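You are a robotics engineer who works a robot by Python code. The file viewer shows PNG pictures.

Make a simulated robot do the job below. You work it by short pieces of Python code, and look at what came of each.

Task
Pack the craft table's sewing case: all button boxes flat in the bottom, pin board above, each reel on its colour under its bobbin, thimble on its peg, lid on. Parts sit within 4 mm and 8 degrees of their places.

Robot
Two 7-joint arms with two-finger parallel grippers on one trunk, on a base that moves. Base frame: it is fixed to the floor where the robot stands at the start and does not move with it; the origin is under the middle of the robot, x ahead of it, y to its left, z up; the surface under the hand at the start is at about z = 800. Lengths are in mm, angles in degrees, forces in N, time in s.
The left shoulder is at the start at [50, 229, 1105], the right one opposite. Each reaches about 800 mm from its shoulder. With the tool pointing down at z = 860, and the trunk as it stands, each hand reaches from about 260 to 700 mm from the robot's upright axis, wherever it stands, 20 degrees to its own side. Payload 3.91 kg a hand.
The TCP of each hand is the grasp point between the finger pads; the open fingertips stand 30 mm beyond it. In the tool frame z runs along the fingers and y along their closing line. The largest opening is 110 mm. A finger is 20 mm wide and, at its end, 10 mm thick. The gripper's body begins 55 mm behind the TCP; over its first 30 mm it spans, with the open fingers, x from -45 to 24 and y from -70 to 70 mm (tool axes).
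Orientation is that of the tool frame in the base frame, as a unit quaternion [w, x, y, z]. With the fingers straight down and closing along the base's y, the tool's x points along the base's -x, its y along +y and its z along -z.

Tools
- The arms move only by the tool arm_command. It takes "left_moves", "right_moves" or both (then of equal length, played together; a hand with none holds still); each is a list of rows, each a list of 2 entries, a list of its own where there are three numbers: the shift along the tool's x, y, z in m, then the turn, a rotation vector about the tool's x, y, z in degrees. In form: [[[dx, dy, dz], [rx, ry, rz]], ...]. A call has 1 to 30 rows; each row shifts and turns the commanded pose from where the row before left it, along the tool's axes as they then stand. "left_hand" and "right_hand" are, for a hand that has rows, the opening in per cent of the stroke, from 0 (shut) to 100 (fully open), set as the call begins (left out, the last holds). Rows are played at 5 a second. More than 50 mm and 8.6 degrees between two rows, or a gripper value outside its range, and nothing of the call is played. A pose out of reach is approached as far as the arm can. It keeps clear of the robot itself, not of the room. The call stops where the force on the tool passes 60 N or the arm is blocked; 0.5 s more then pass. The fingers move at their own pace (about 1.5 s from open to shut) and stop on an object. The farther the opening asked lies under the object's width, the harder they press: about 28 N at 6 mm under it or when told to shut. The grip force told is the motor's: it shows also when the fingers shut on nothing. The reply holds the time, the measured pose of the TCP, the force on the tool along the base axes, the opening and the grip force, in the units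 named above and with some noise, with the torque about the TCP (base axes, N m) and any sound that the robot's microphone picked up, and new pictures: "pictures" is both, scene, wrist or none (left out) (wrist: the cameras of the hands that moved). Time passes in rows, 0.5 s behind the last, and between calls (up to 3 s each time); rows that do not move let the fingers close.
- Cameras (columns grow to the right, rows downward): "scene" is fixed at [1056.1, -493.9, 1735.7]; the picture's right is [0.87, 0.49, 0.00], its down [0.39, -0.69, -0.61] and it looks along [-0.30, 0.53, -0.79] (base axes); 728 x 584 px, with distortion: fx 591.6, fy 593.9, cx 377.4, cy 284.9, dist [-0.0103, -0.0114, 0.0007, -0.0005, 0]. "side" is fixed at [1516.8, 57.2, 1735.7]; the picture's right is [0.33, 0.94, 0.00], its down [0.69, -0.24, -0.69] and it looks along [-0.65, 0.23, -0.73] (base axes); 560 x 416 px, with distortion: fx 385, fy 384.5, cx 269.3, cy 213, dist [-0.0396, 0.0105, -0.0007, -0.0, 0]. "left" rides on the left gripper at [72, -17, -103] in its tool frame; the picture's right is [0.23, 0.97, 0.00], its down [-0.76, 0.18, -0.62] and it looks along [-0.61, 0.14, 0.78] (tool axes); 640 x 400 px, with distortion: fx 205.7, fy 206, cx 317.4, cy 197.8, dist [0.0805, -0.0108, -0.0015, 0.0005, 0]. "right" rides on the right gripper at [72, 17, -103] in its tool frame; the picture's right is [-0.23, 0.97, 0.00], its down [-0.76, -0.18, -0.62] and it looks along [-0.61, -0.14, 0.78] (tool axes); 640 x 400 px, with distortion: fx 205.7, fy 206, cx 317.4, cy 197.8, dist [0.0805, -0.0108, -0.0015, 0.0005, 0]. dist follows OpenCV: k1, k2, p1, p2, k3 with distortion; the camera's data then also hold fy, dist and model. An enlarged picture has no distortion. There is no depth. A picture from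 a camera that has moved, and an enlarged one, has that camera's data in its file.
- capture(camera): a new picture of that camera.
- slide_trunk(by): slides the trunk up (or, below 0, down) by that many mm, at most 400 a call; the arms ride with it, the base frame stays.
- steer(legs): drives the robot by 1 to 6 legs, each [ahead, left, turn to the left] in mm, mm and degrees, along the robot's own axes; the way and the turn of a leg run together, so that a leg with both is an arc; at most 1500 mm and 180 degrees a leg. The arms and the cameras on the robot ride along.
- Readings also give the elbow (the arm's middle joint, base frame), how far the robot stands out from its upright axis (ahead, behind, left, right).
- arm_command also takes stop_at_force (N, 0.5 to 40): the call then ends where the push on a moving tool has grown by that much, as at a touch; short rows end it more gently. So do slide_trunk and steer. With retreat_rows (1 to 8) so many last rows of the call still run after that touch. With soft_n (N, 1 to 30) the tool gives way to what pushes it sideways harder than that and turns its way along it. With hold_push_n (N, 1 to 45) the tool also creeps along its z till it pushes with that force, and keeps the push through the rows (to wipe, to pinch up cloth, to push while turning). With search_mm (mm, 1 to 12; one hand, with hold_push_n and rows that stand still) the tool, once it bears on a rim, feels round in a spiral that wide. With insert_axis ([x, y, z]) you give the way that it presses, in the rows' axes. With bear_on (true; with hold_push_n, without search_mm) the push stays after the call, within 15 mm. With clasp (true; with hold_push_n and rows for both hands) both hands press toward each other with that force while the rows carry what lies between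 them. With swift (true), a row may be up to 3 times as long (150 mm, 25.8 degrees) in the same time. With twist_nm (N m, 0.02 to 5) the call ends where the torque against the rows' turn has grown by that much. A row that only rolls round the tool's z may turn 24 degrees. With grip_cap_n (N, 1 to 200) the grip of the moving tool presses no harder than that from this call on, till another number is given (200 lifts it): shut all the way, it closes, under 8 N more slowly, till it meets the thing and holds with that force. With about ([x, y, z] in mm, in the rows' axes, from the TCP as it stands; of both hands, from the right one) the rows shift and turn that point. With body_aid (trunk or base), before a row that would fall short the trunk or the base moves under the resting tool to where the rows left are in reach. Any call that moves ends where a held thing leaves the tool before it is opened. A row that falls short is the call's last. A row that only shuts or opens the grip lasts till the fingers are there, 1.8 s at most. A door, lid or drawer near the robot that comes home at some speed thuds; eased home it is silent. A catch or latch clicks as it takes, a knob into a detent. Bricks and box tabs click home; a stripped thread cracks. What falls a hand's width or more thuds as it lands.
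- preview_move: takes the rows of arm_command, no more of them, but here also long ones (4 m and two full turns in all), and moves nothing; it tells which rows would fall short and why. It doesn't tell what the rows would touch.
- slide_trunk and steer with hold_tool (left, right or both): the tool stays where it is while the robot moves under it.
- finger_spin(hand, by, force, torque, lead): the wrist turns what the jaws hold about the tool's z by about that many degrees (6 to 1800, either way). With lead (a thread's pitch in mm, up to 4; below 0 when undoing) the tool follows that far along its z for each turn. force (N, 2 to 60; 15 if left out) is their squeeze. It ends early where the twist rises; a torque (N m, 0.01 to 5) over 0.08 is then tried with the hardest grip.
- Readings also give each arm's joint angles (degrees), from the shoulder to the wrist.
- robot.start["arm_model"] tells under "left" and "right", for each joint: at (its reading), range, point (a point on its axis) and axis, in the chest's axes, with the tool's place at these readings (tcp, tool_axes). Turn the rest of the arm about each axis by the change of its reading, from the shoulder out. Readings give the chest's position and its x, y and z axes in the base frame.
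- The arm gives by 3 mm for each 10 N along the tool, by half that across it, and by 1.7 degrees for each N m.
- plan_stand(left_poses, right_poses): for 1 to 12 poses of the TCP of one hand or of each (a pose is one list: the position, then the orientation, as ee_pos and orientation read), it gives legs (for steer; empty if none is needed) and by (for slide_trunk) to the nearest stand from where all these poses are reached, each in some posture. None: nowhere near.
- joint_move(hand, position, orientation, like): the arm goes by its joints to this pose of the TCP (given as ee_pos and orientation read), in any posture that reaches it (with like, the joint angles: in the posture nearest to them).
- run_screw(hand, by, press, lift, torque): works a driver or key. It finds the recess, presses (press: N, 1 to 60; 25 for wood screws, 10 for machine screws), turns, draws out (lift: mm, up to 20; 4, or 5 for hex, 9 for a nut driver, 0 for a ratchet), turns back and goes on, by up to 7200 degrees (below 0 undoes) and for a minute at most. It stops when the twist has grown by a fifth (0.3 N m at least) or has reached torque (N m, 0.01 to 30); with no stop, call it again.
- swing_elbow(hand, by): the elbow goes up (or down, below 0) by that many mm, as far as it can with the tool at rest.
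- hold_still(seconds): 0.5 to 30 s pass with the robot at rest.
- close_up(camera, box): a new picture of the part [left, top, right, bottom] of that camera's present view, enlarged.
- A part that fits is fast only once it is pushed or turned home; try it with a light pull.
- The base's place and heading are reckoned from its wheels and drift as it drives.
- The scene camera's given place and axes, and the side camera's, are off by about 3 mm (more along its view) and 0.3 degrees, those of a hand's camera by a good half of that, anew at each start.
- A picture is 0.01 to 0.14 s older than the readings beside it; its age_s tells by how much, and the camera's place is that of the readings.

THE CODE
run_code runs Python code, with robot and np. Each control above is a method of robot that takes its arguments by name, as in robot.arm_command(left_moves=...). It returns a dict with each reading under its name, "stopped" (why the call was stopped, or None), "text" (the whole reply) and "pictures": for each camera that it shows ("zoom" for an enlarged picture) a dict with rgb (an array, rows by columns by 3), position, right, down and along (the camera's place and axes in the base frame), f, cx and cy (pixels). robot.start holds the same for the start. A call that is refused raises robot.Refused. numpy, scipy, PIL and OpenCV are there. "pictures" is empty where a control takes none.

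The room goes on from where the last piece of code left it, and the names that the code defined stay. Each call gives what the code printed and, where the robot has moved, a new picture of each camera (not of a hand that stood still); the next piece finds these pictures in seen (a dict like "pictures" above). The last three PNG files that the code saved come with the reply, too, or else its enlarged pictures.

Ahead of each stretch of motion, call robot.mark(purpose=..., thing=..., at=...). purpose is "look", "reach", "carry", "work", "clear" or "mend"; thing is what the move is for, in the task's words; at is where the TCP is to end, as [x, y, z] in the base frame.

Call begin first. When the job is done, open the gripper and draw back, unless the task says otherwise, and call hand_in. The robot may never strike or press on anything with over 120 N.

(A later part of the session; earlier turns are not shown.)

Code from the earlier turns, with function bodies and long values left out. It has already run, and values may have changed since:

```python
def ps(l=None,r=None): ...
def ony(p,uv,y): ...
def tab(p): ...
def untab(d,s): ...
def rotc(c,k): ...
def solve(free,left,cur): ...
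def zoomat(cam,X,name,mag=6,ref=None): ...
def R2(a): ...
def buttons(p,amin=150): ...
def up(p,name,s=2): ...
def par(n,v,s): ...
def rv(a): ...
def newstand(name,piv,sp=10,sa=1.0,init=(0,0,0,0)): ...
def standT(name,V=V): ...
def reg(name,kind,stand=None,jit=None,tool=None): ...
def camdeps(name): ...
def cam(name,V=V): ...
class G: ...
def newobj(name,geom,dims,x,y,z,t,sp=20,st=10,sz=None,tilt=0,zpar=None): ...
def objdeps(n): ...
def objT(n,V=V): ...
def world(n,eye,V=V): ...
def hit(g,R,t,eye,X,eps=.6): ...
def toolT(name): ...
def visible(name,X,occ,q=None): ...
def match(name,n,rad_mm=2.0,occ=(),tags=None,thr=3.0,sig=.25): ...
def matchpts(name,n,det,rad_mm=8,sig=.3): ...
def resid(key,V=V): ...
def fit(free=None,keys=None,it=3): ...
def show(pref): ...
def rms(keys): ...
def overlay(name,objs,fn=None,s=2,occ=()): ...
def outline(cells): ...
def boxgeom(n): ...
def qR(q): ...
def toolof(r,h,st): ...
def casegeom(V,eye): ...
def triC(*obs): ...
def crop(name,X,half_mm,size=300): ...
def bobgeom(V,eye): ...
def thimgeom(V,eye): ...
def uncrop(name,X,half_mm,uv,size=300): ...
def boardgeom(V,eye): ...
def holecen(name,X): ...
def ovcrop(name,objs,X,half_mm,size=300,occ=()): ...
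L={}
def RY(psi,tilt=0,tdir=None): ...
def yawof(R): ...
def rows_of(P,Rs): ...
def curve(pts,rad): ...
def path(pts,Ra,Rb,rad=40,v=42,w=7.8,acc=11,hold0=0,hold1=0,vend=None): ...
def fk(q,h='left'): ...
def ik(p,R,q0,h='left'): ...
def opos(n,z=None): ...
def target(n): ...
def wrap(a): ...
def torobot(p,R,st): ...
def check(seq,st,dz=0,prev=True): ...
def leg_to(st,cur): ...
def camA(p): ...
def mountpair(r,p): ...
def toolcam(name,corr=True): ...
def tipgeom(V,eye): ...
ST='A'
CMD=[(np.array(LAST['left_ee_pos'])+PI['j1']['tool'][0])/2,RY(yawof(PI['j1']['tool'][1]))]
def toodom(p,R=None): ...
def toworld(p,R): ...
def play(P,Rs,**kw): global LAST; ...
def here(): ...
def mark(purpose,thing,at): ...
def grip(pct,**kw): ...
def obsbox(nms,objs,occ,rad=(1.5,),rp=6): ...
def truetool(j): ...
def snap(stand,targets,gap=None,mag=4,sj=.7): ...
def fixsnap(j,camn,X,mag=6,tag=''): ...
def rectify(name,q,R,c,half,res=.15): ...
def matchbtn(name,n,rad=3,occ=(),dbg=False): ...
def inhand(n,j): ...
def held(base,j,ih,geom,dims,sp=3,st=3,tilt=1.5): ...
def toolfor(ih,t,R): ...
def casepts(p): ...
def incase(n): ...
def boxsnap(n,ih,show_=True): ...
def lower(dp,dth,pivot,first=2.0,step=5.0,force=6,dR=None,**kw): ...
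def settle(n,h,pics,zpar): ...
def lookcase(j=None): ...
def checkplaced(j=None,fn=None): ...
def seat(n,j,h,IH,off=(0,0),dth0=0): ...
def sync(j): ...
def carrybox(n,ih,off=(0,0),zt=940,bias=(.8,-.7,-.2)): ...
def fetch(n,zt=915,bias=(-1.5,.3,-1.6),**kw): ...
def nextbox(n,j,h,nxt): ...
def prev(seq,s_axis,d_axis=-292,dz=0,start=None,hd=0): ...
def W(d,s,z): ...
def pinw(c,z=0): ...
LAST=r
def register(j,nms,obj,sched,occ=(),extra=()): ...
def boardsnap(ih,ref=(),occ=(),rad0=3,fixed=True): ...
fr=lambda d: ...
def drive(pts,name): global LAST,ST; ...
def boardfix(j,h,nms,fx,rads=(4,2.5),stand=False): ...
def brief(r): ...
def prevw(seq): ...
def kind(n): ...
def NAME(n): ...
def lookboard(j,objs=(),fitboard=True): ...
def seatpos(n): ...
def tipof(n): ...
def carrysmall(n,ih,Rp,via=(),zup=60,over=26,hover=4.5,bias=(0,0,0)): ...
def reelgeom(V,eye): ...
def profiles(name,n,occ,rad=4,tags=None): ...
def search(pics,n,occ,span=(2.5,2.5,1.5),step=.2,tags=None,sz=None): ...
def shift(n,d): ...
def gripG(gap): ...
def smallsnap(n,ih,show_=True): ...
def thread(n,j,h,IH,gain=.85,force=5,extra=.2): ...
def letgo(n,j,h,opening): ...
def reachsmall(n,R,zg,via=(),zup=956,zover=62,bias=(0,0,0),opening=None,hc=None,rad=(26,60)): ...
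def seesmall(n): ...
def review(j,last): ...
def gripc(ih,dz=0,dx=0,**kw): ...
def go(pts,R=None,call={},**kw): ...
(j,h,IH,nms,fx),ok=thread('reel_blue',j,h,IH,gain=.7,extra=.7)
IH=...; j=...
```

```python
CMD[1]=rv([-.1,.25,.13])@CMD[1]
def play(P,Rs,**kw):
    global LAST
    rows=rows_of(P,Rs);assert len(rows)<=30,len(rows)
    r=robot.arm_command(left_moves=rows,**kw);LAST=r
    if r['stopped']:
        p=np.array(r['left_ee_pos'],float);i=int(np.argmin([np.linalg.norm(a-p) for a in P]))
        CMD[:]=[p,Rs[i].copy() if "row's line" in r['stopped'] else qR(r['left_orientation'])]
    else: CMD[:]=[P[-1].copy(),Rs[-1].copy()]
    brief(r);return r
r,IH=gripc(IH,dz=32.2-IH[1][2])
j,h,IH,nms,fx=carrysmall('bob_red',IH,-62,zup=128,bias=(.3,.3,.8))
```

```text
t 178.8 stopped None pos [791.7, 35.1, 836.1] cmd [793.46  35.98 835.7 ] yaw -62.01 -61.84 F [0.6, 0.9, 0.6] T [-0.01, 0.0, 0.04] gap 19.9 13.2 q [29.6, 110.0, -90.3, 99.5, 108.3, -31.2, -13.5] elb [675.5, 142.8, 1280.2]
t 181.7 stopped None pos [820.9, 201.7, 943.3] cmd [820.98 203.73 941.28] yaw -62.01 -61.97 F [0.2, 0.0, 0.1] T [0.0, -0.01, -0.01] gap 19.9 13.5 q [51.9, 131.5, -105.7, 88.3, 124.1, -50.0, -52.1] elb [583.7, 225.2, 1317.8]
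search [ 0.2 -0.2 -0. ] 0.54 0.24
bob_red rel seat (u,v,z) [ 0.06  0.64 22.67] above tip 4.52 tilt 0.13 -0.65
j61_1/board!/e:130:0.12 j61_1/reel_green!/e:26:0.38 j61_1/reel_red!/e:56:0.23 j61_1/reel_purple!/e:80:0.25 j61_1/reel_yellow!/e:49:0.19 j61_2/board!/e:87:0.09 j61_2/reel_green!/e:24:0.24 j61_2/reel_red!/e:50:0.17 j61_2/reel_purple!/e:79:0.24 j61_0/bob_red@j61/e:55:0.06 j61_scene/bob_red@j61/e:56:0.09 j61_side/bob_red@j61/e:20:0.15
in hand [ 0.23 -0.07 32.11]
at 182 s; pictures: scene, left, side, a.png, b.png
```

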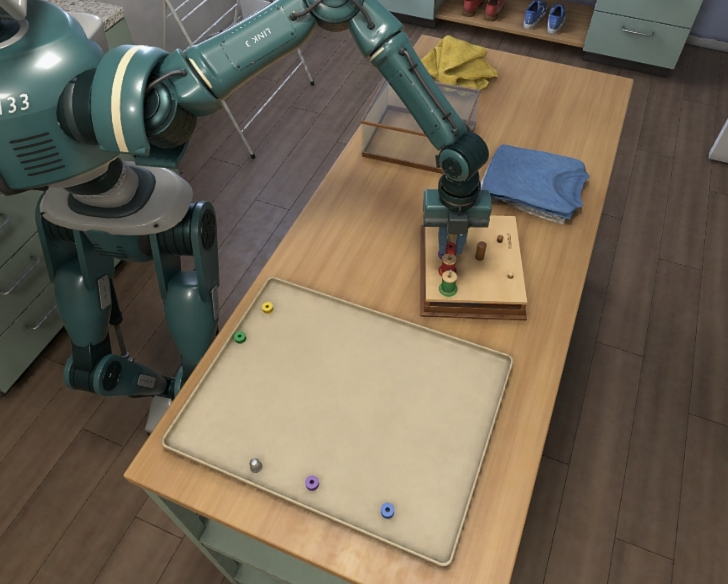

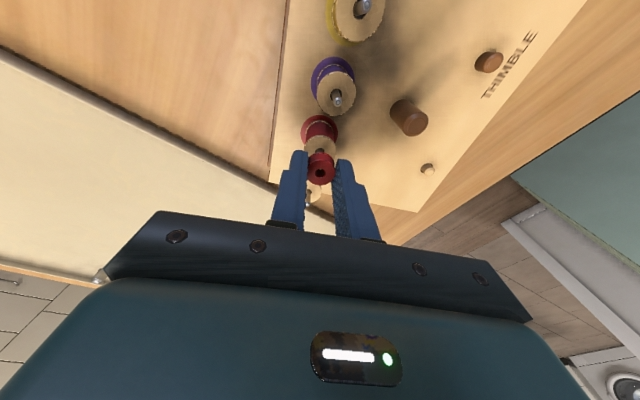

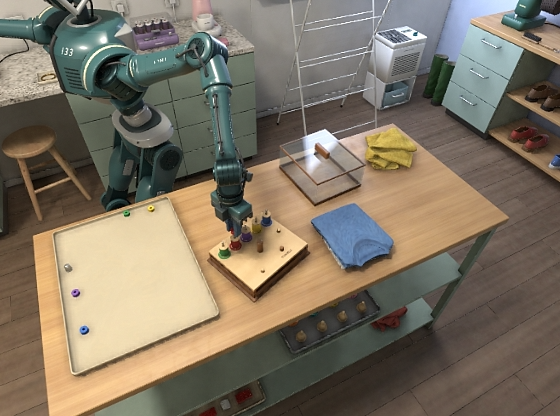

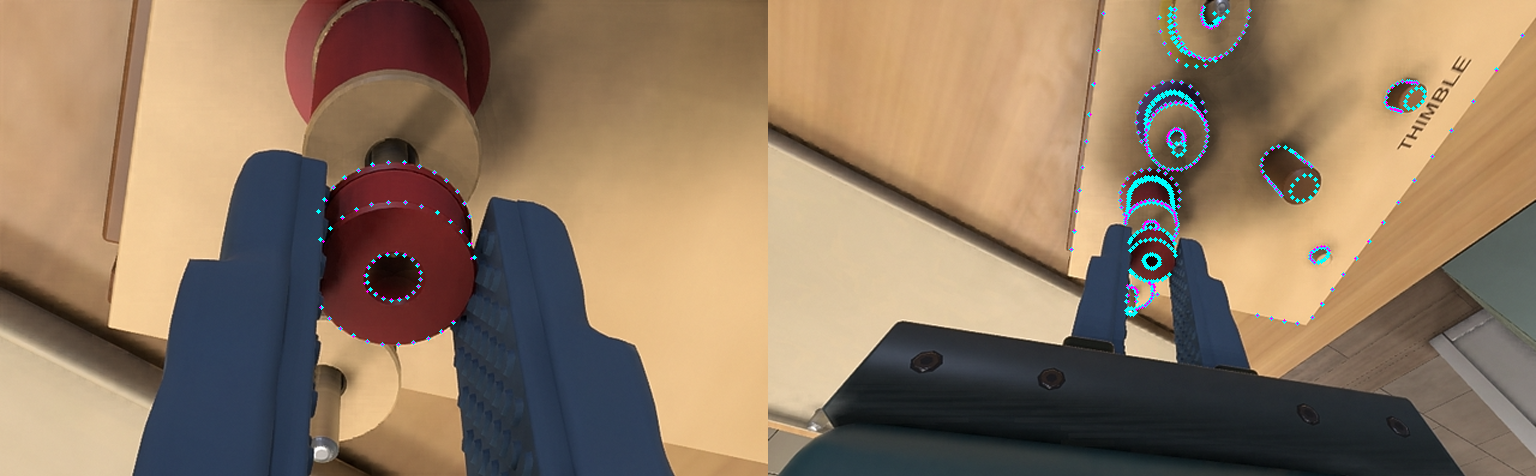

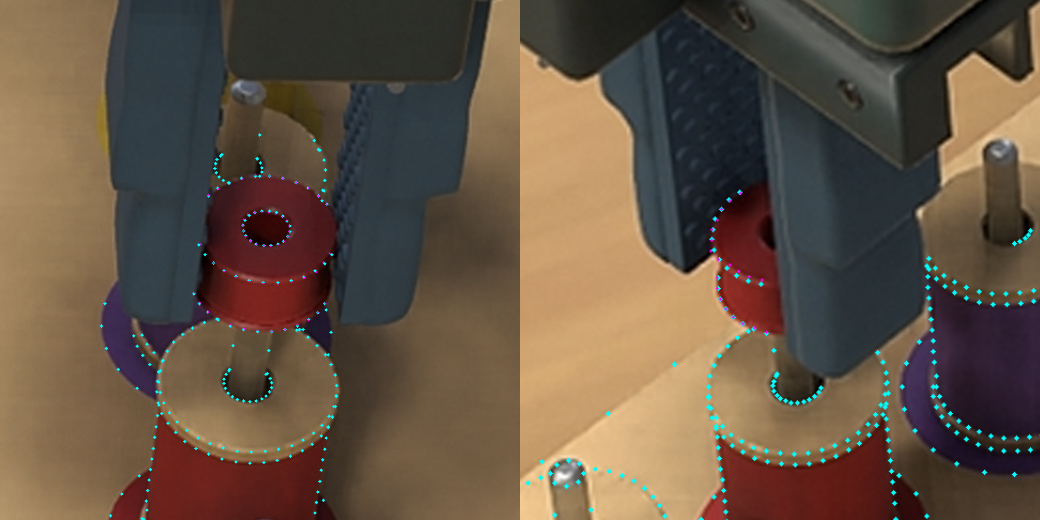

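```python
(j,h,IH,nms,fx),ok=thread('bob_red',j,h,IH,gain=.7,extra=.2);print(ok)
if ok:
    letgo('bob_red',j,h,33)
    j,IH,nms=reachsmall('bob_purple',RY(-62),33.3,via=[W(320,-120,948)],zup=956,zover=60,bias=(-1.2,-.8,-1.6))
    review(j,'bob_red!')
```

```text
sync [-0.21  1.01  0.73] [ 0.1  -0.07  0.05]
t 183.4 stopped None pos [820.1, 202.0, 921.2] cmd [820.94 204.31 919.14] yaw -62.01 -61.97 F [0.0, 0.7, 1.1] T [0.04, -0.02, -0.01] gap 19.9 13.4 q [53.6, 129.0, -109.0, 87.2, 123.6, -47.4, -51.7] elb [594.9, 226.7, 1304.3]
search [-0. -0. -0.] 0.46 0.26
bob_red rel seat (u,v,z) [-0.38 -0.64  0.31] above tip -17.85 tilt 0.8 -0.91
j62_1/board!/e:127:0.11 j62_1/reel_green!/e:30:0.33 j62_1/reel_red!/e:25:0.31 j62_1/reel_purple!/e:78:0.25 j62_1/reel_yellow!/e:43:0.27 j62_2/board!/e:80:0.08 j62_2/reel_green!/e:26:0.16 j62_2/reel_red!/e:21:0.10 j62_2/reel_purple!/e:78:0.25 j62_0/bob_red@j62/e:54:0.10 j62_scene/bob_red@j62/e:53:0.10 j62_side/bob_red@j62/e:28:0.17
in hand [ 0.3  -0.11 31.94]
True
sync [ 0.08 -1.02  0.33] [ 0.19 -0.1   0.07]
t 184.0 stopped None pos [819.8, 202.0, 921.1] cmd [821.02 203.29 919.47] yaw -62.01 -61.97 F [0.0, 0.7, -0.7] T [0.01, -0.02, 0.01] gap 35.6 0.1 q [53.6, 129.0, -109.0, 87.3, 123.6, -47.4, -51.7] elb [594.9, 226.7, 1304.3]
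t 187.9 stopped None pos [802.1, -258.8, 838.6] cmd [ 804.99 -256.6   838.4 ] yaw -62.01 -61.97 F [0.3, -0.3, 0.3] T [0.02, -0.01, -0.02] gap 35.6 0.1 q [33.4, 66.9, -44.6, 76.9, 73.1, -77.6, 11.1] elb [699.8, 9.9, 1098.1]
search [-1.2  0.9  1.8] 0.58 0.17
j63_1/bob_purple/e:70:0.10 j63_0/bob_blue/e:63:0.07 j63_0/thimble/e:59:0.13
sync [-1.09 -1.38 -0.81] [0.05 0.19 0.14]
tool - part (world) [ 0.11 -0.58 34.09] in tool [ 0.49  0.27 34.09]
k64sceneA/board!/e:166:0.06 k64sceneA/bob_red!/e:67:0.07 k64sceneB/board!/e:161:0.06 k64sceneB/bob_red!/e:67:0.08 k64side/board!/e:223:0.07 k64side/bob_red!/e:65:0.08
board rel case [ 0.05 -0.7  43.69] 0.3 -0.0 -0.02
bob_red! [-0.58 -0.39  0.12]
at 188 s; pictures: scene, left, side, a.png, b.png
```

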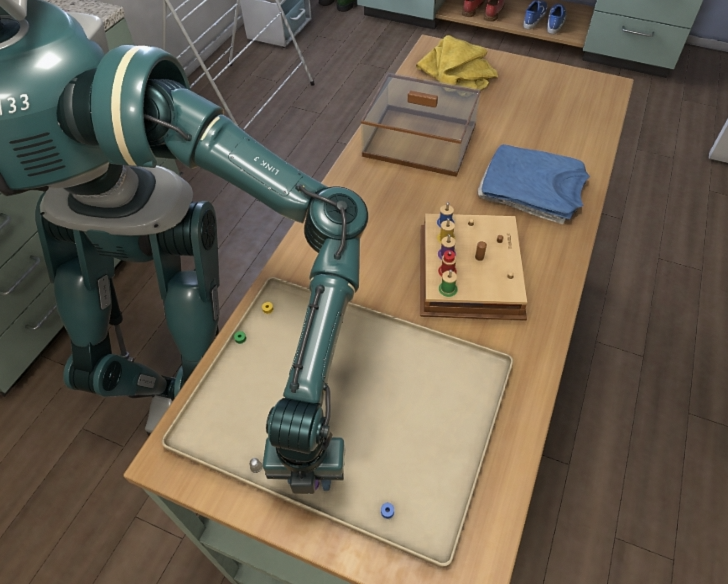

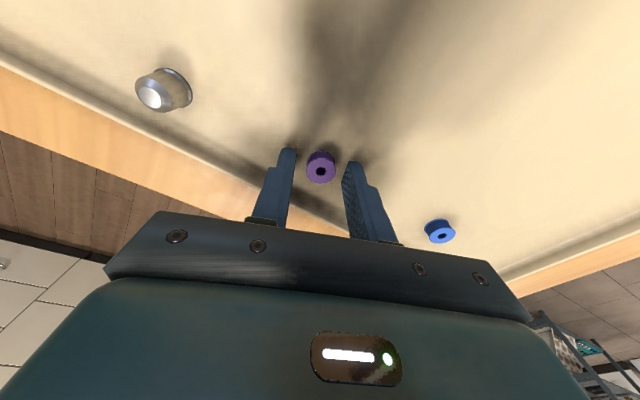

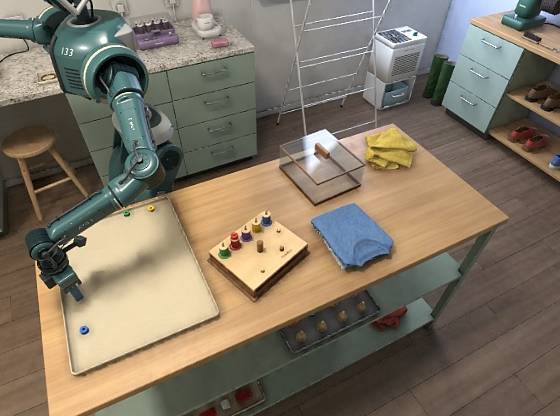

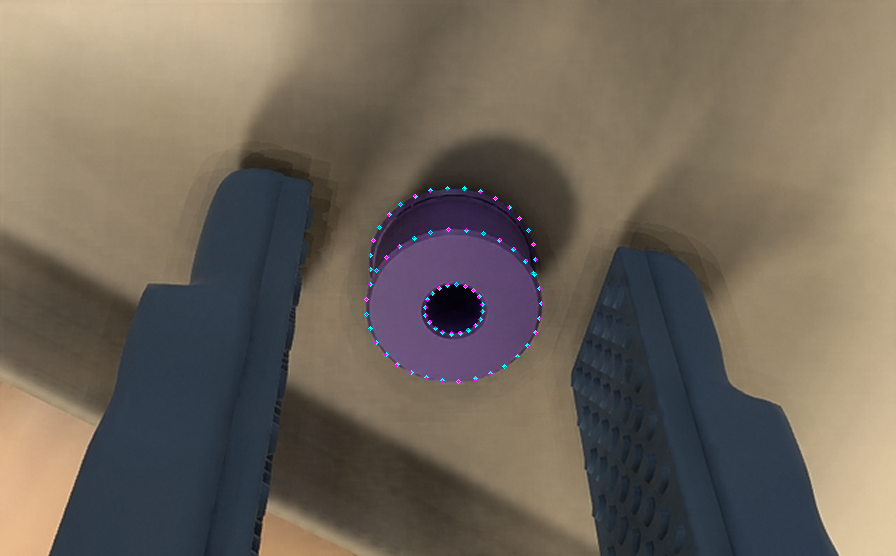

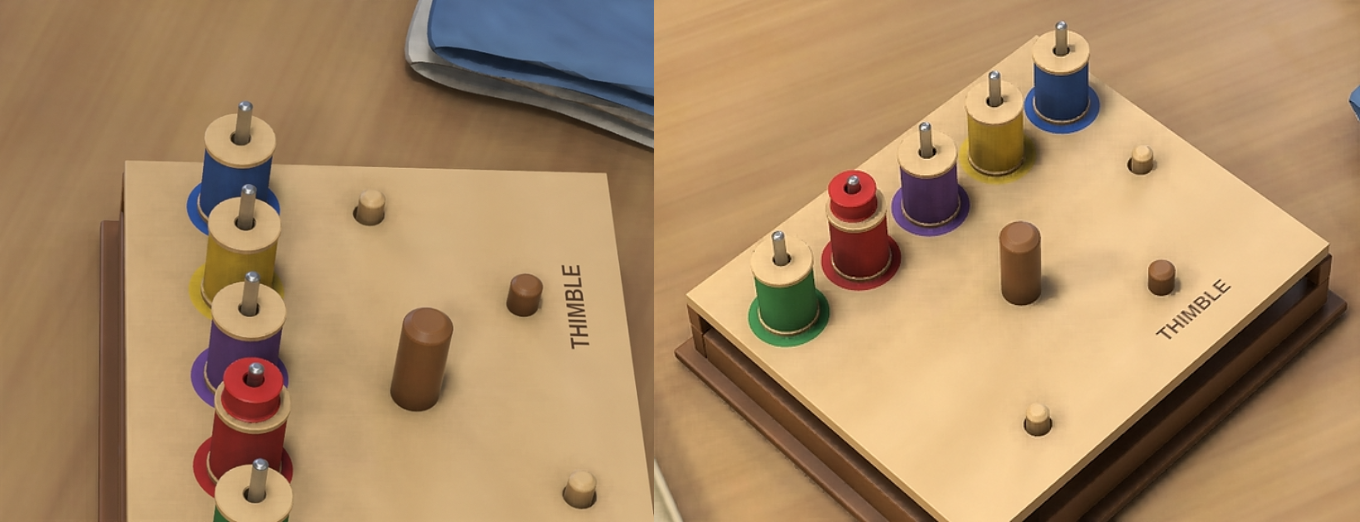

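```python
r,IH=gripc(IH,dz=32.4-IH[1][2])
j,h,IH,nms,fx=carrysmall('bob_purple',IH,-62,via=[W(315,-90,968)],bias=(1.2,1.0,1))
```

```text
t 189.0 stopped None pos [803.5, -257.6, 836.5] cmd [ 804.23 -257.8   835.9 ] yaw -62.01 -61.97 F [-0.5, -0.2, 0.4] T [-0.01, -0.01, 0.0] gap 20.3 13.3 q [33.4, 66.6, -44.6, 76.3, 73.0, -77.5, 10.8] elb [699.8, 9.9, 1098.1]
t 192.9 stopped None pos [801.5, 240.8, 943.3] cmd [800.75 241.34 941.3 ] yaw -62.01 -61.97 F [0.6, 0.6, 0.0] T [-0.01, 0.01, 0.0] gap 20.2 13.5 q [56.2, 135.5, -110.5, 87.6, 123.4, -50.6, -57.3] elb [562.8, 243.7, 1313.8]
search [-0.2  0.4 -0.2] 0.51 0.24
bob_purple rel seat (u,v,z) [ 0.11  1.36 21.9 ] above tip 3.73 tilt 0.34 -0.34
j65_1/board!/e:143:0.16 j65_1/reel_green!/e:9:0.83 j65_1/reel_red!/e:14:0.38 j65_1/reel_purple!/e:52:0.28 j65_1/reel_yellow!/e:78:0.24 j65_1/reel_blue!/e:46:0.23 j65_1/bob_red!/e:26:0.11 j65_2/board!/e:97:0.11 j65_2/reel_red!/e:16:0.28 j65_2/reel_purple!/e:46:0.24 j65_2/reel_yellow!/e:77:0.22 j65_2/bob_red!/e:15:0.06 j65_0/bob_purple@j65/e:55:0.07 j65_scene/bob_purple@j65/e:55:0.11 j65_side/bob_purple@j65/e:26:0.11
in hand [ 1.02 -0.17 32.46]
at 193 s; pictures: scene, left, side, a.png, b.png
```

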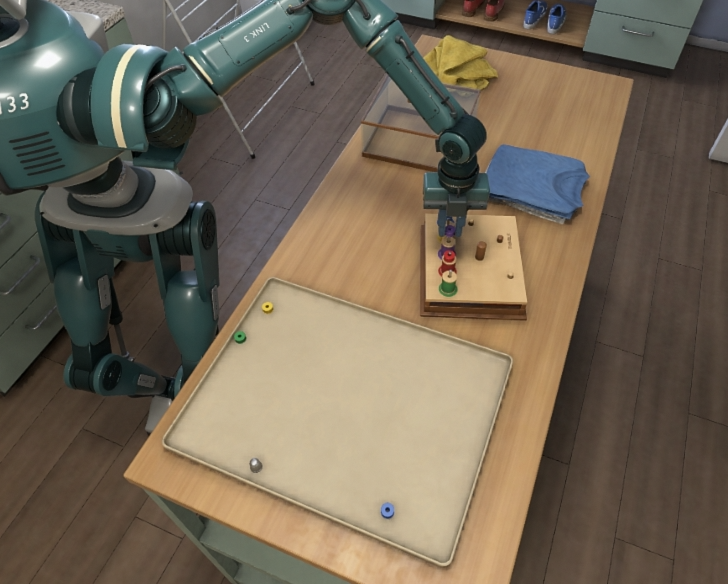

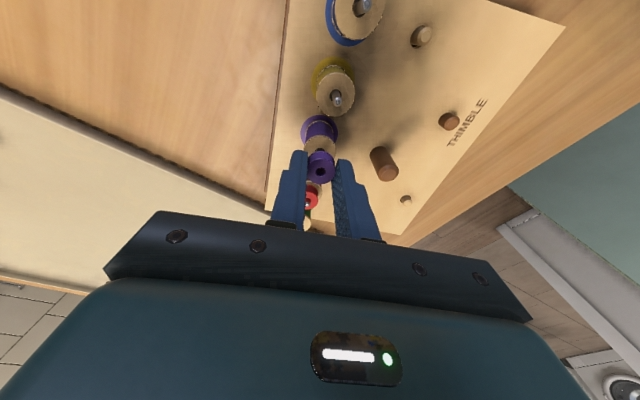

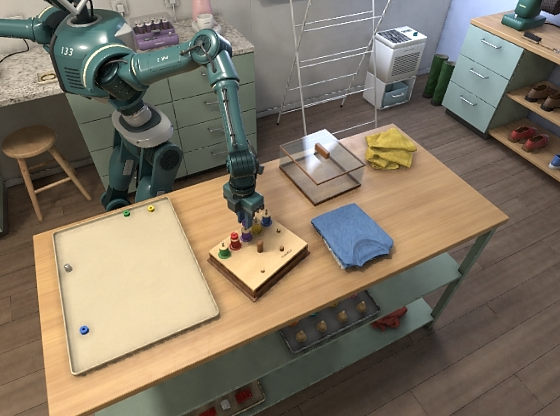

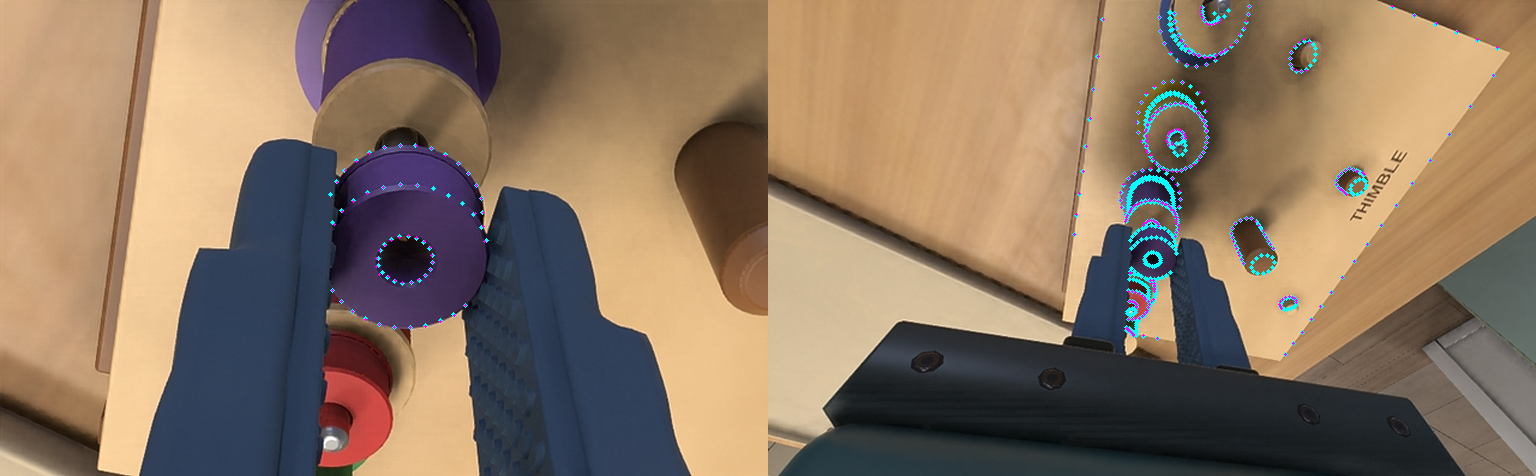

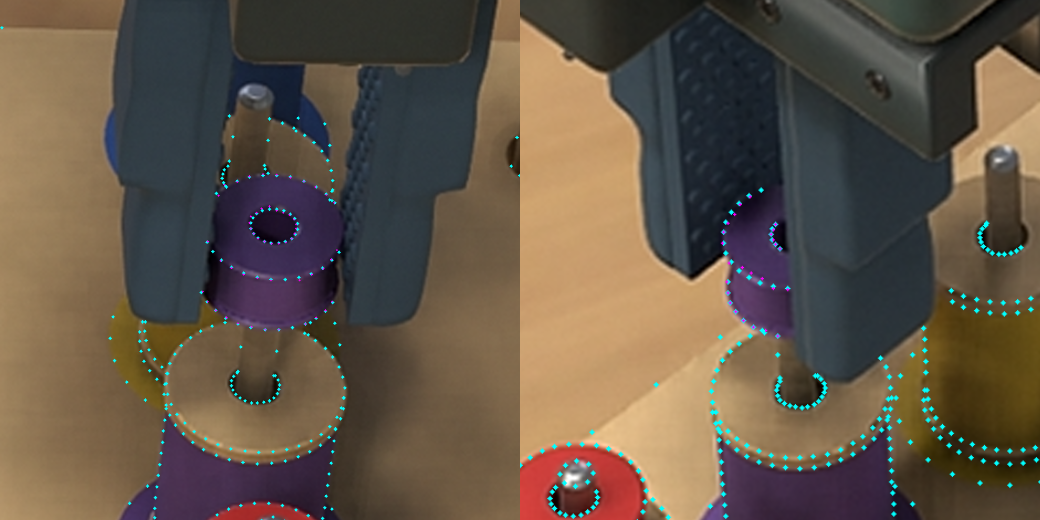

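```python
(j,h,IH,nms,fx),ok=thread('bob_purple',j,h,IH,gain=.7,extra=.2);print(ok)
if ok:
    letgo('bob_purple',j,h,33)
    j,IH,nms=reachsmall('bob_blue',RY(-50,7),34,via=[W(365,-100,948)],zup=956,zover=60,bias=(-1.2,-.9,-1.2))
    review(j,'bob_purple!')
```

```text
sync [1.02 1.78 0.29] [0.01 0.2  0.03]
t 194.7 stopped None pos [801.8, 239.6, 919.4] cmd [802.13 242.23 919.49] yaw -62.01 -61.97 F [-0.7, -0.6, 0.1] T [0.0, 0.01, -0.02] gap 20.2 13.2 q [58.3, 133.2, -113.7, 86.4, 122.7, -48.2, -56.9] elb [574.1, 243.2, 1301.2]
search [-0. -0. -0.] 0.41 0.24
bob_purple rel seat (u,v,z) [ 0.56 -0.15  0.12] above tip -18.04 tilt 0.4 -0.75
j66_1/board!/e:141:0.13 j66_1/reel_red!/e:24:0.41 j66_1/reel_purple!/e:29:0.34 j66_1/reel_yellow!/e:79:0.30 j66_1/reel_blue!/e:38:0.15 j66_1/bob_red!/e:23:0.16 j66_2/board!/e:75:0.10 j66_2/reel_red!/e:24:0.16 j66_2/reel_purple!/e:24:0.16 j66_2/reel_yellow!/e:78:0.22 j66_0/bob_purple@j66/e:48:0.10 j66_scene/bob_purple@j66/e:48:0.13 j66_side/bob_purple@j66/e:20:0.20
in hand [ 1.01 -0.05 32.41]
True
sync [ 0.56 -0.28  0.28] [-0.05  0.1  -0.02]
t 195.2 stopped None pos [801.8, 239.5, 919.3] cmd [802.69 241.94 919.77] yaw -62.01 -61.97 F [0.8, -0.6, 0.2] T [0.01, -0.02, 0.04] gap 36.1 0.0 q [58.2, 133.2, -113.7, 86.5, 122.7, -48.2, -56.9] elb [571.8, 241.7, 1302.9]
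t 199.3 stopped None pos [924.7, -235.1, 838.5] cmd [ 927.25 -233.8   838.5 ] yaw -50.27 -49.97 F [-0.6, 0.2, -0.1] T [0.02, -0.02, -0.01] gap 36.1 0.1 q [43.8, 63.8, -49.2, 48.1, 77.5, -69.3, -1.8] elb [703.5, -12.4, 1102.4]
search [-0.  -0.   0.6] 0.63 0.16
j67_1/bob_blue/e:71:0.05
sync [-1.67 -0.45 -1.14] [ 0.26  0.03 -0.23]
tool - part (world) [-2.58  2.97 33.86] in tool [ 0.09  0.   34.08]
k68sceneA/board!/e:160:0.06 k68sceneA/bob_purple!/e:66:0.10 k68sceneB/board!/e:157:0.06 k68sceneB/bob_purple!/e:66:0.10 k68side/board!/e:221:0.07 k68side/bob_purple!/e:66:0.11
board rel case [ 0.06 -0.73 43.68] 0.31 -0.01 -0.02
bob_purple! [ 0.35 -0.19  0.12]
at 199 s; pictures: scene, left, side, a.png, b.png
```

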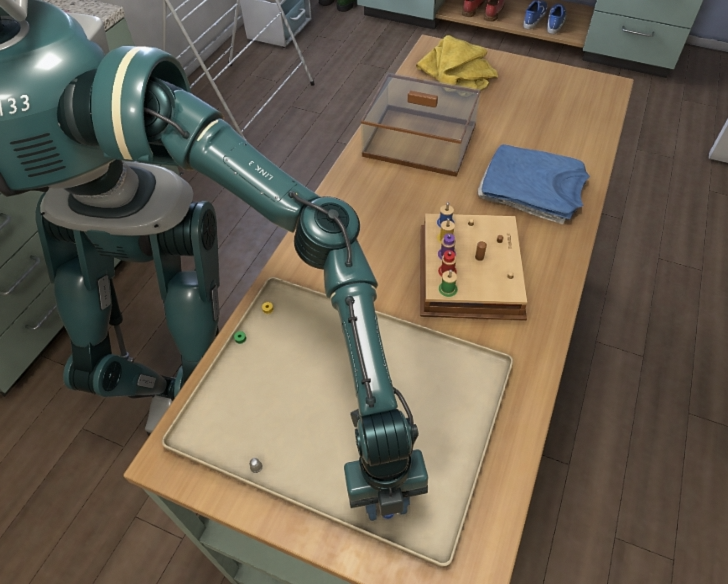

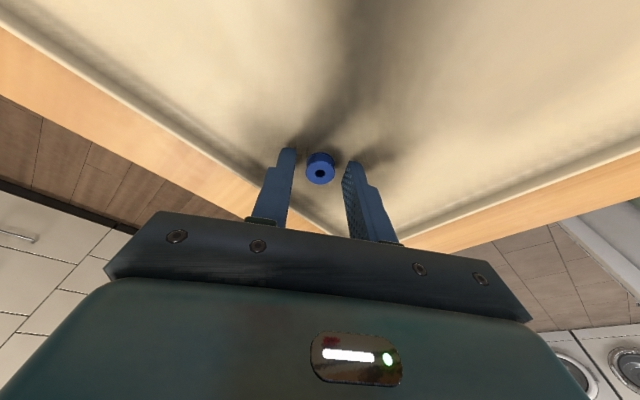

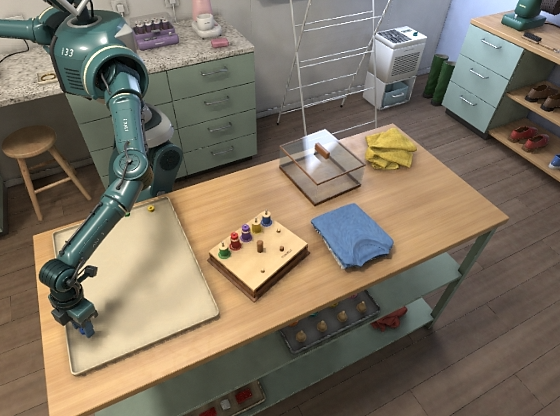

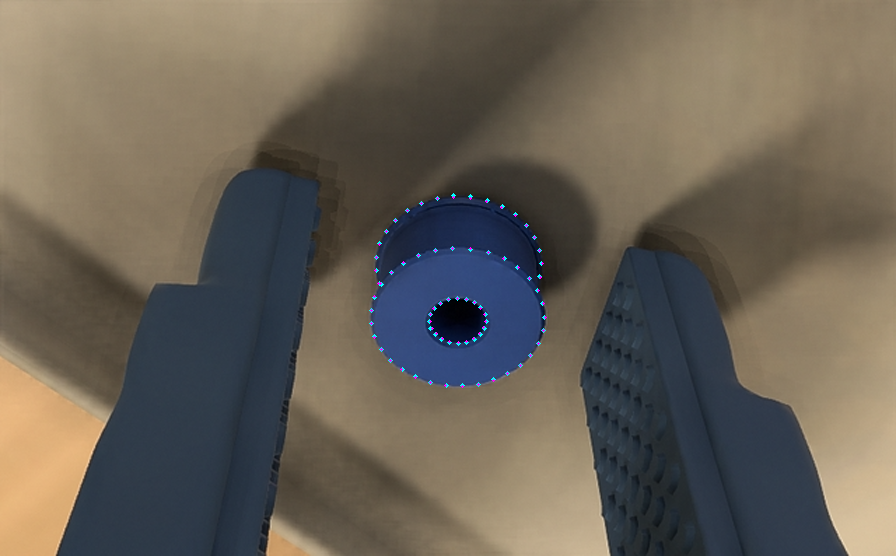

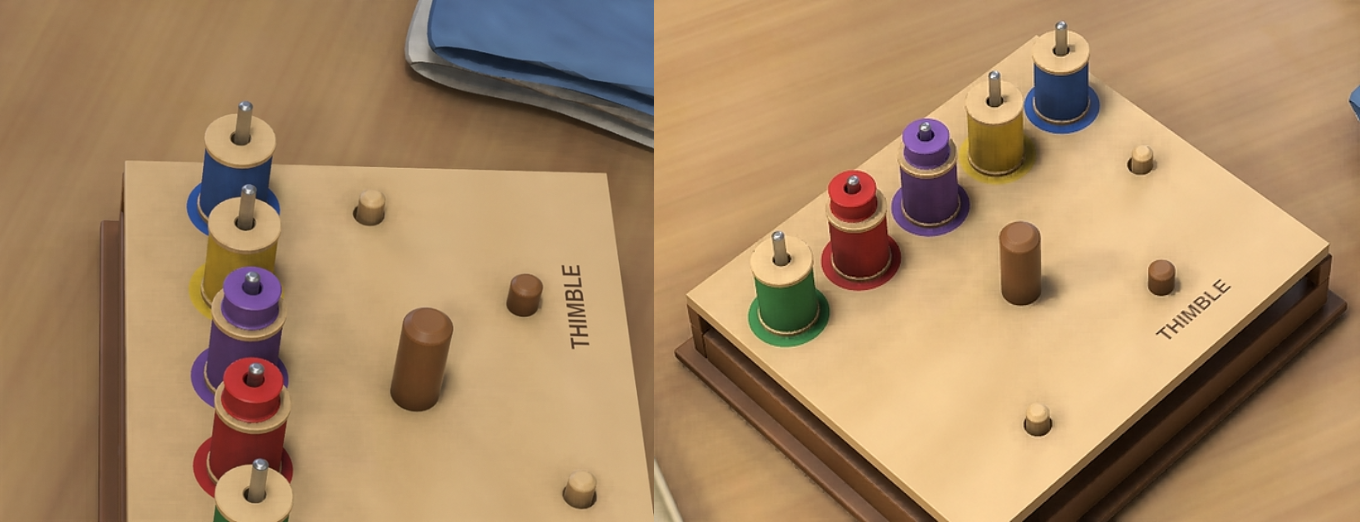

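```python
r,IH=gripc(IH,dz=-1.0)
j,h,IH,nms,fx=carrysmall('bob_blue',IH,-58,via=[W(365,-70,970)],bias=(1.4,1.6,1))
```

```text
t 200.5 stopped None pos [924.7, -234.9, 836.4] cmd [ 925.68 -234.16  836.36] yaw -50.27 -49.97 F [0.5, -0.7, -0.8] T [0.02, 0.0, 0.02] gap 20.0 13.5 q [43.8, 63.6, -49.2, 47.8, 77.4, -69.2, -2.0] elb [704.2, -13.0, 1101.1]
t 204.9 stopped None pos [759.8, 322.6, 945.0] cmd [759.78 321.54 941.73] yaw -58.12 -57.97 F [0.7, -0.3, 0.1] T [0.01, -0.01, -0.02] gap 20.1 14.2 q [64.2, 145.7, -118.8, 81.9, 131.6, -51.5, -74.1] elb [507.0, 275.7, 1303.8]
search [ 0.2 -0.2  0.8] 0.53 0.25
bob_blue rel seat (u,v,z) [-0.09  0.18 24.92] above tip 6.73 tilt -0.0 -0.28
j69_1/board!/e:87:0.13 j69_1/reel_purple!/e:16:0.28 j69_1/reel_yellow!/e:20:0.22 j69_1/reel_blue!/e:65:0.21 j69_1/bob_purple!/e:2:0.70 j69_2/board!/e:80:0.08 j69_2/reel_yellow!/e:19:0.28 j69_2/reel_blue!/e:52:0.18 j69_0/bob_blue@j69/e:49:0.07 j69_scene/bob_blue@j69/e:55:0.09 j69_side/bob_blue@j69/e:39:0.11
in hand [-0.34 -0.13 32.27]
at 205 s; pictures: scene, left, side, a.png, b.png
```

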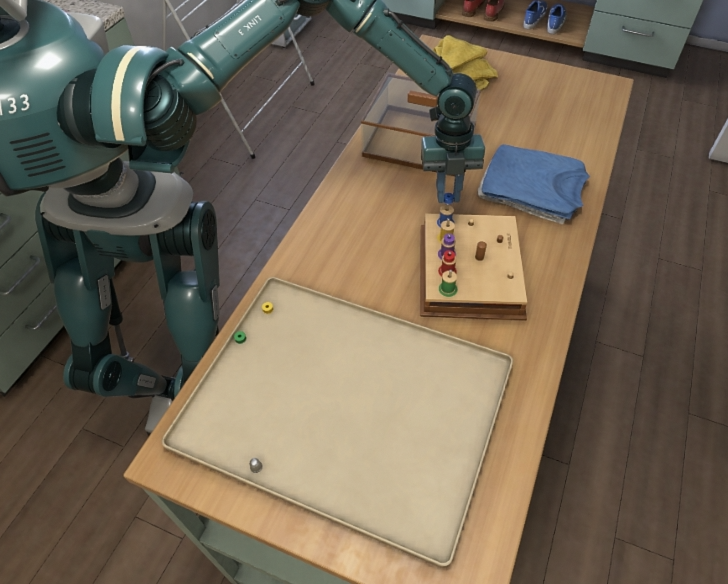

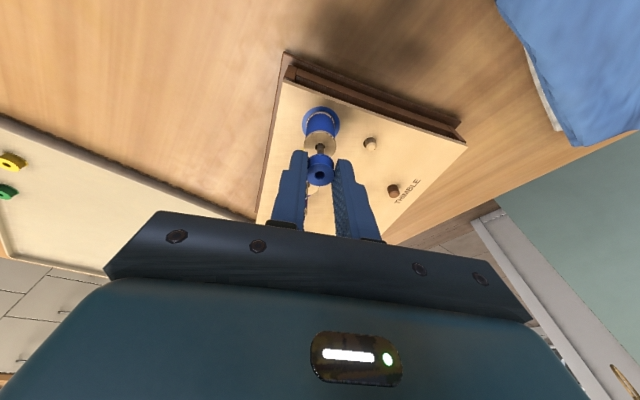

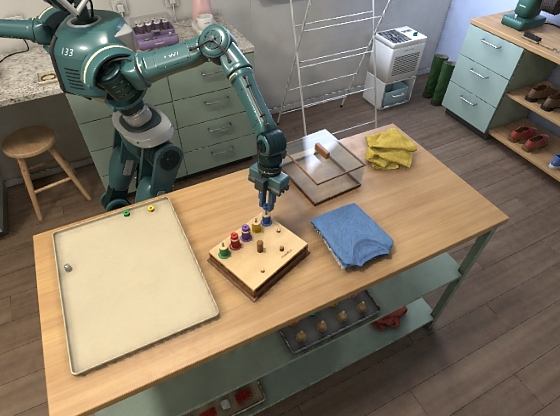

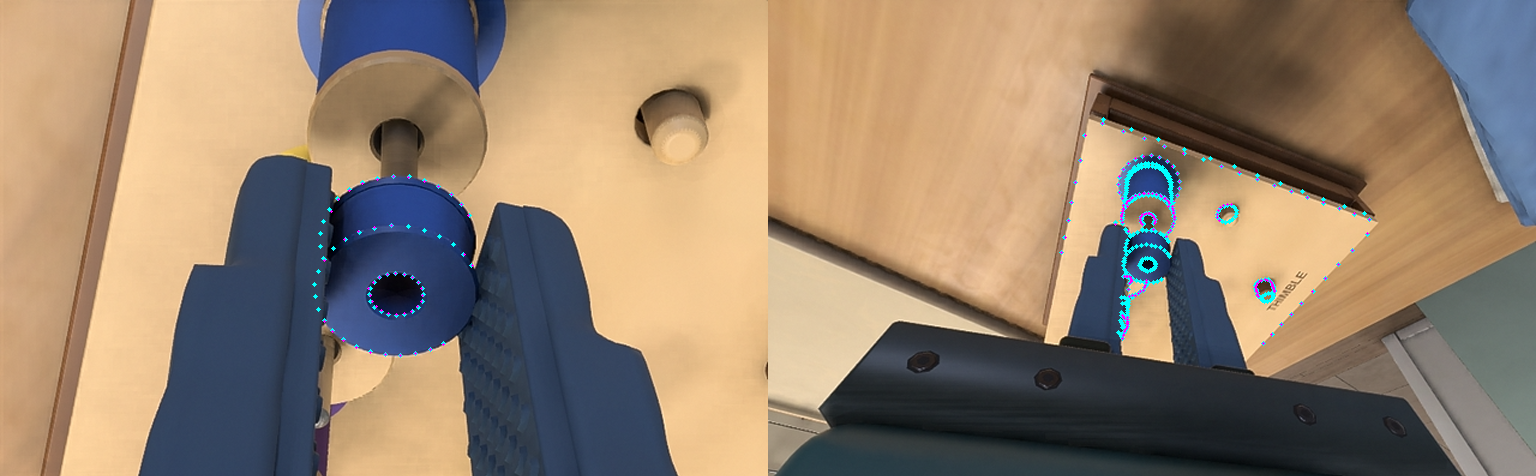

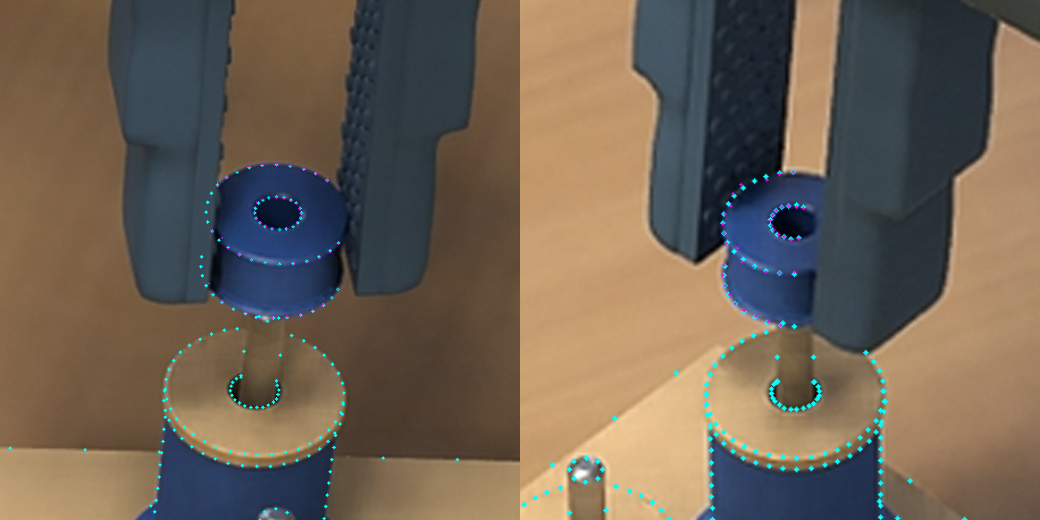

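```python
(j,h,IH,nms,fx),ok=thread('bob_blue',j,h,IH,gain=.7,extra=.2);print(ok)
if ok: letgo('bob_blue',j,h,31)
Lc=np.mean([L[k] for k in('top NL','top NR','top FR','top FL')],0);print(Lc,tab(Lc))
LH=np.array([Lc[0],Lc[1],938.]);CC=casepts([0,0,146]);R=RY(-62)
for s_ax,hd in((62,14),(75,10),(120,0)):
    print('---',s_ax,hd)
    up_=('up',np.array([*untab(300,240),958.]),R)
    a=[up_,('via',W(230,0,940),RY(-30)),('by',opos('bob_yellow',880),RY(-20)),('by',opos('bob_yellow',836),RY(-20)),('by',opos('bob_yellow',880),RY(-20)),('via',W(230,20,965),RY(-45)),('hi',pinw('yellow',118),R),('pin',pinw('yellow',70),R),
       ('hi',pinw('yellow',108),R),('via',W(220,-30,940),RY(-30)),('bg',opos('bob_green',880),RY(6.6)),('bg',opos('bob_green',836),RY(6.6)),('bg',opos('bob_green',880),RY(6.6)),('via',W(220,-50,965),RY(-30)),('hi',pinw('green',118),R),('pin',pinw('green',70),R),('th',opos('thimble',900),R),('th',opos('thimble',840),R)]
    b=[up_,('th',opos('thimble',840),R),('peg',casepts([55,40,150]),R),('peg',casepts([55,40,88]),R),('up',casepts([55,40,170]),R),('over',LH+[0,0,45],RY(10.6)),('lid',LH,RY(10.6)),('up',LH+[0,0,125],RY(10.6)),('over',CC+[0,0,118],RY(-63.8)),('on',CC,RY(-63.8))]
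    for q in(a,b):
        try: prev(q,s_ax,-310,0,hd=hd)
        except Exception as e: print(e)
```

```text
sync [1.06 1.72 2.4 ] [ 0.26 -0.    0.09]
t 206.7 stopped None pos [759.3, 319.3, 920.1] cmd [760.96 323.17 919.01] yaw -58.11 -57.97 F [0.6, -0.2, 2.7] T [0.03, 0.0, -0.04] gap 20.1 13.5 q [67.4, 144.0, -121.9, 80.7, 130.3, -49.4, -73.8] elb [512.4, 277.3, 1285.5]
search [-0.2 -0.2 -0. ] 0.5 0.28
bob_blue rel seat (u,v,z) [-0.4  -0.76 -0.07] above tip -18.25 tilt 0.69 -0.34
j70_1/board!/e:82:0.15 j70_1/reel_yellow!/e:35:0.18 j70_1/reel_blue!/e:26:0.25 j70_2/board!/e:66:0.10 j70_2/reel_yellow!/e:24:0.19 j70_2/reel_blue!/e:17:0.11 j70_0/bob_blue@j70/e:51:0.13 j70_scene/bob_blue@j70/e:55:0.10 j70_side/bob_blue@j70/e:38:0.14
in hand [-0.3  -0.35 32.07]
True
sync [ 0.2  -0.77 -0.07] [ 0.14 -0.11  0.03]
t 207.7 stopped None pos [759.2, 319.3, 920.1] cmd [761.16 322.4  918.94] yaw -58.01 -57.97 F [0.1, -0.1, -0.6] T [0.0, 0.01, -0.03] gap 34.0 0.2 q [67.4, 144.1, -121.8, 80.8, 130.3, -49.4, -73.7] elb [514.0, 279.7, 1290.0]
[574.27 582.88 902.45] [156.41 512.46]
--- 62 14
['up', 'via', 'by', 'by', 'by', 'via', 'hi', 'pin', 'hi', 'via', 'bg', 'bg', 'bg', 'via', 'hi', 'pin', 'th', 'th'] -> every row is in reach
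['up', 'th', 'peg', 'peg', 'up', 'over', 'lid', 'up', 'over', 'on'] -> left hand would fall short: row 8, 9 (row 8: joint 2, 5 at its end (1 is at the shoulder); short by 53.0 mm and 0.0 degrees; another posture of the arm reaches the last pose; with body_aid the robot looks for a place from which the rows are in reach)
--- 75 10
['up', 'via', 'by', 'by', 'by', 'via', 'hi', 'pin', 'hi', 'via', 'bg', 'bg', 'bg', 'via', 'hi', 'pin', 'th', 'th'] -> every row is in reach
['up', 'th', 'peg', 'peg', 'up', 'over', 'lid', 'up', 'over', 'on'] -> left hand would fall short: row 8, 9 (row 8: joint 1, 6 at its end (1 is at the shoulder); short by 41.0 mm and 0.0 degrees; another posture of the arm reaches the last pose; with body_aid the robot looks for a place from which the rows are in reach)
--- 120 0
['up', 'via', 'by', 'by', 'by', 'via', 'hi', 'pin', 'hi', 'via', 'bg', 'bg', 'bg', 'via', 'hi', 'pin', 'th', 'th'] -> every row is in reach
['up', 'th', 'peg', 'peg', 'up', 'over', 'lid', 'up', 'over', 'on'] -> left hand would fall short: row 6, 7, 8, 9 (row 6: joint 2, 5 at its end (1 is at the shoulder); short by 101.0 mm and 18.0 degrees; another posture of the arm reaches the last pose; with body_aid the robot looks for a place from which the rows are in reach)
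at 208 s; pictures: scene, left, side, a.png, b.png
```

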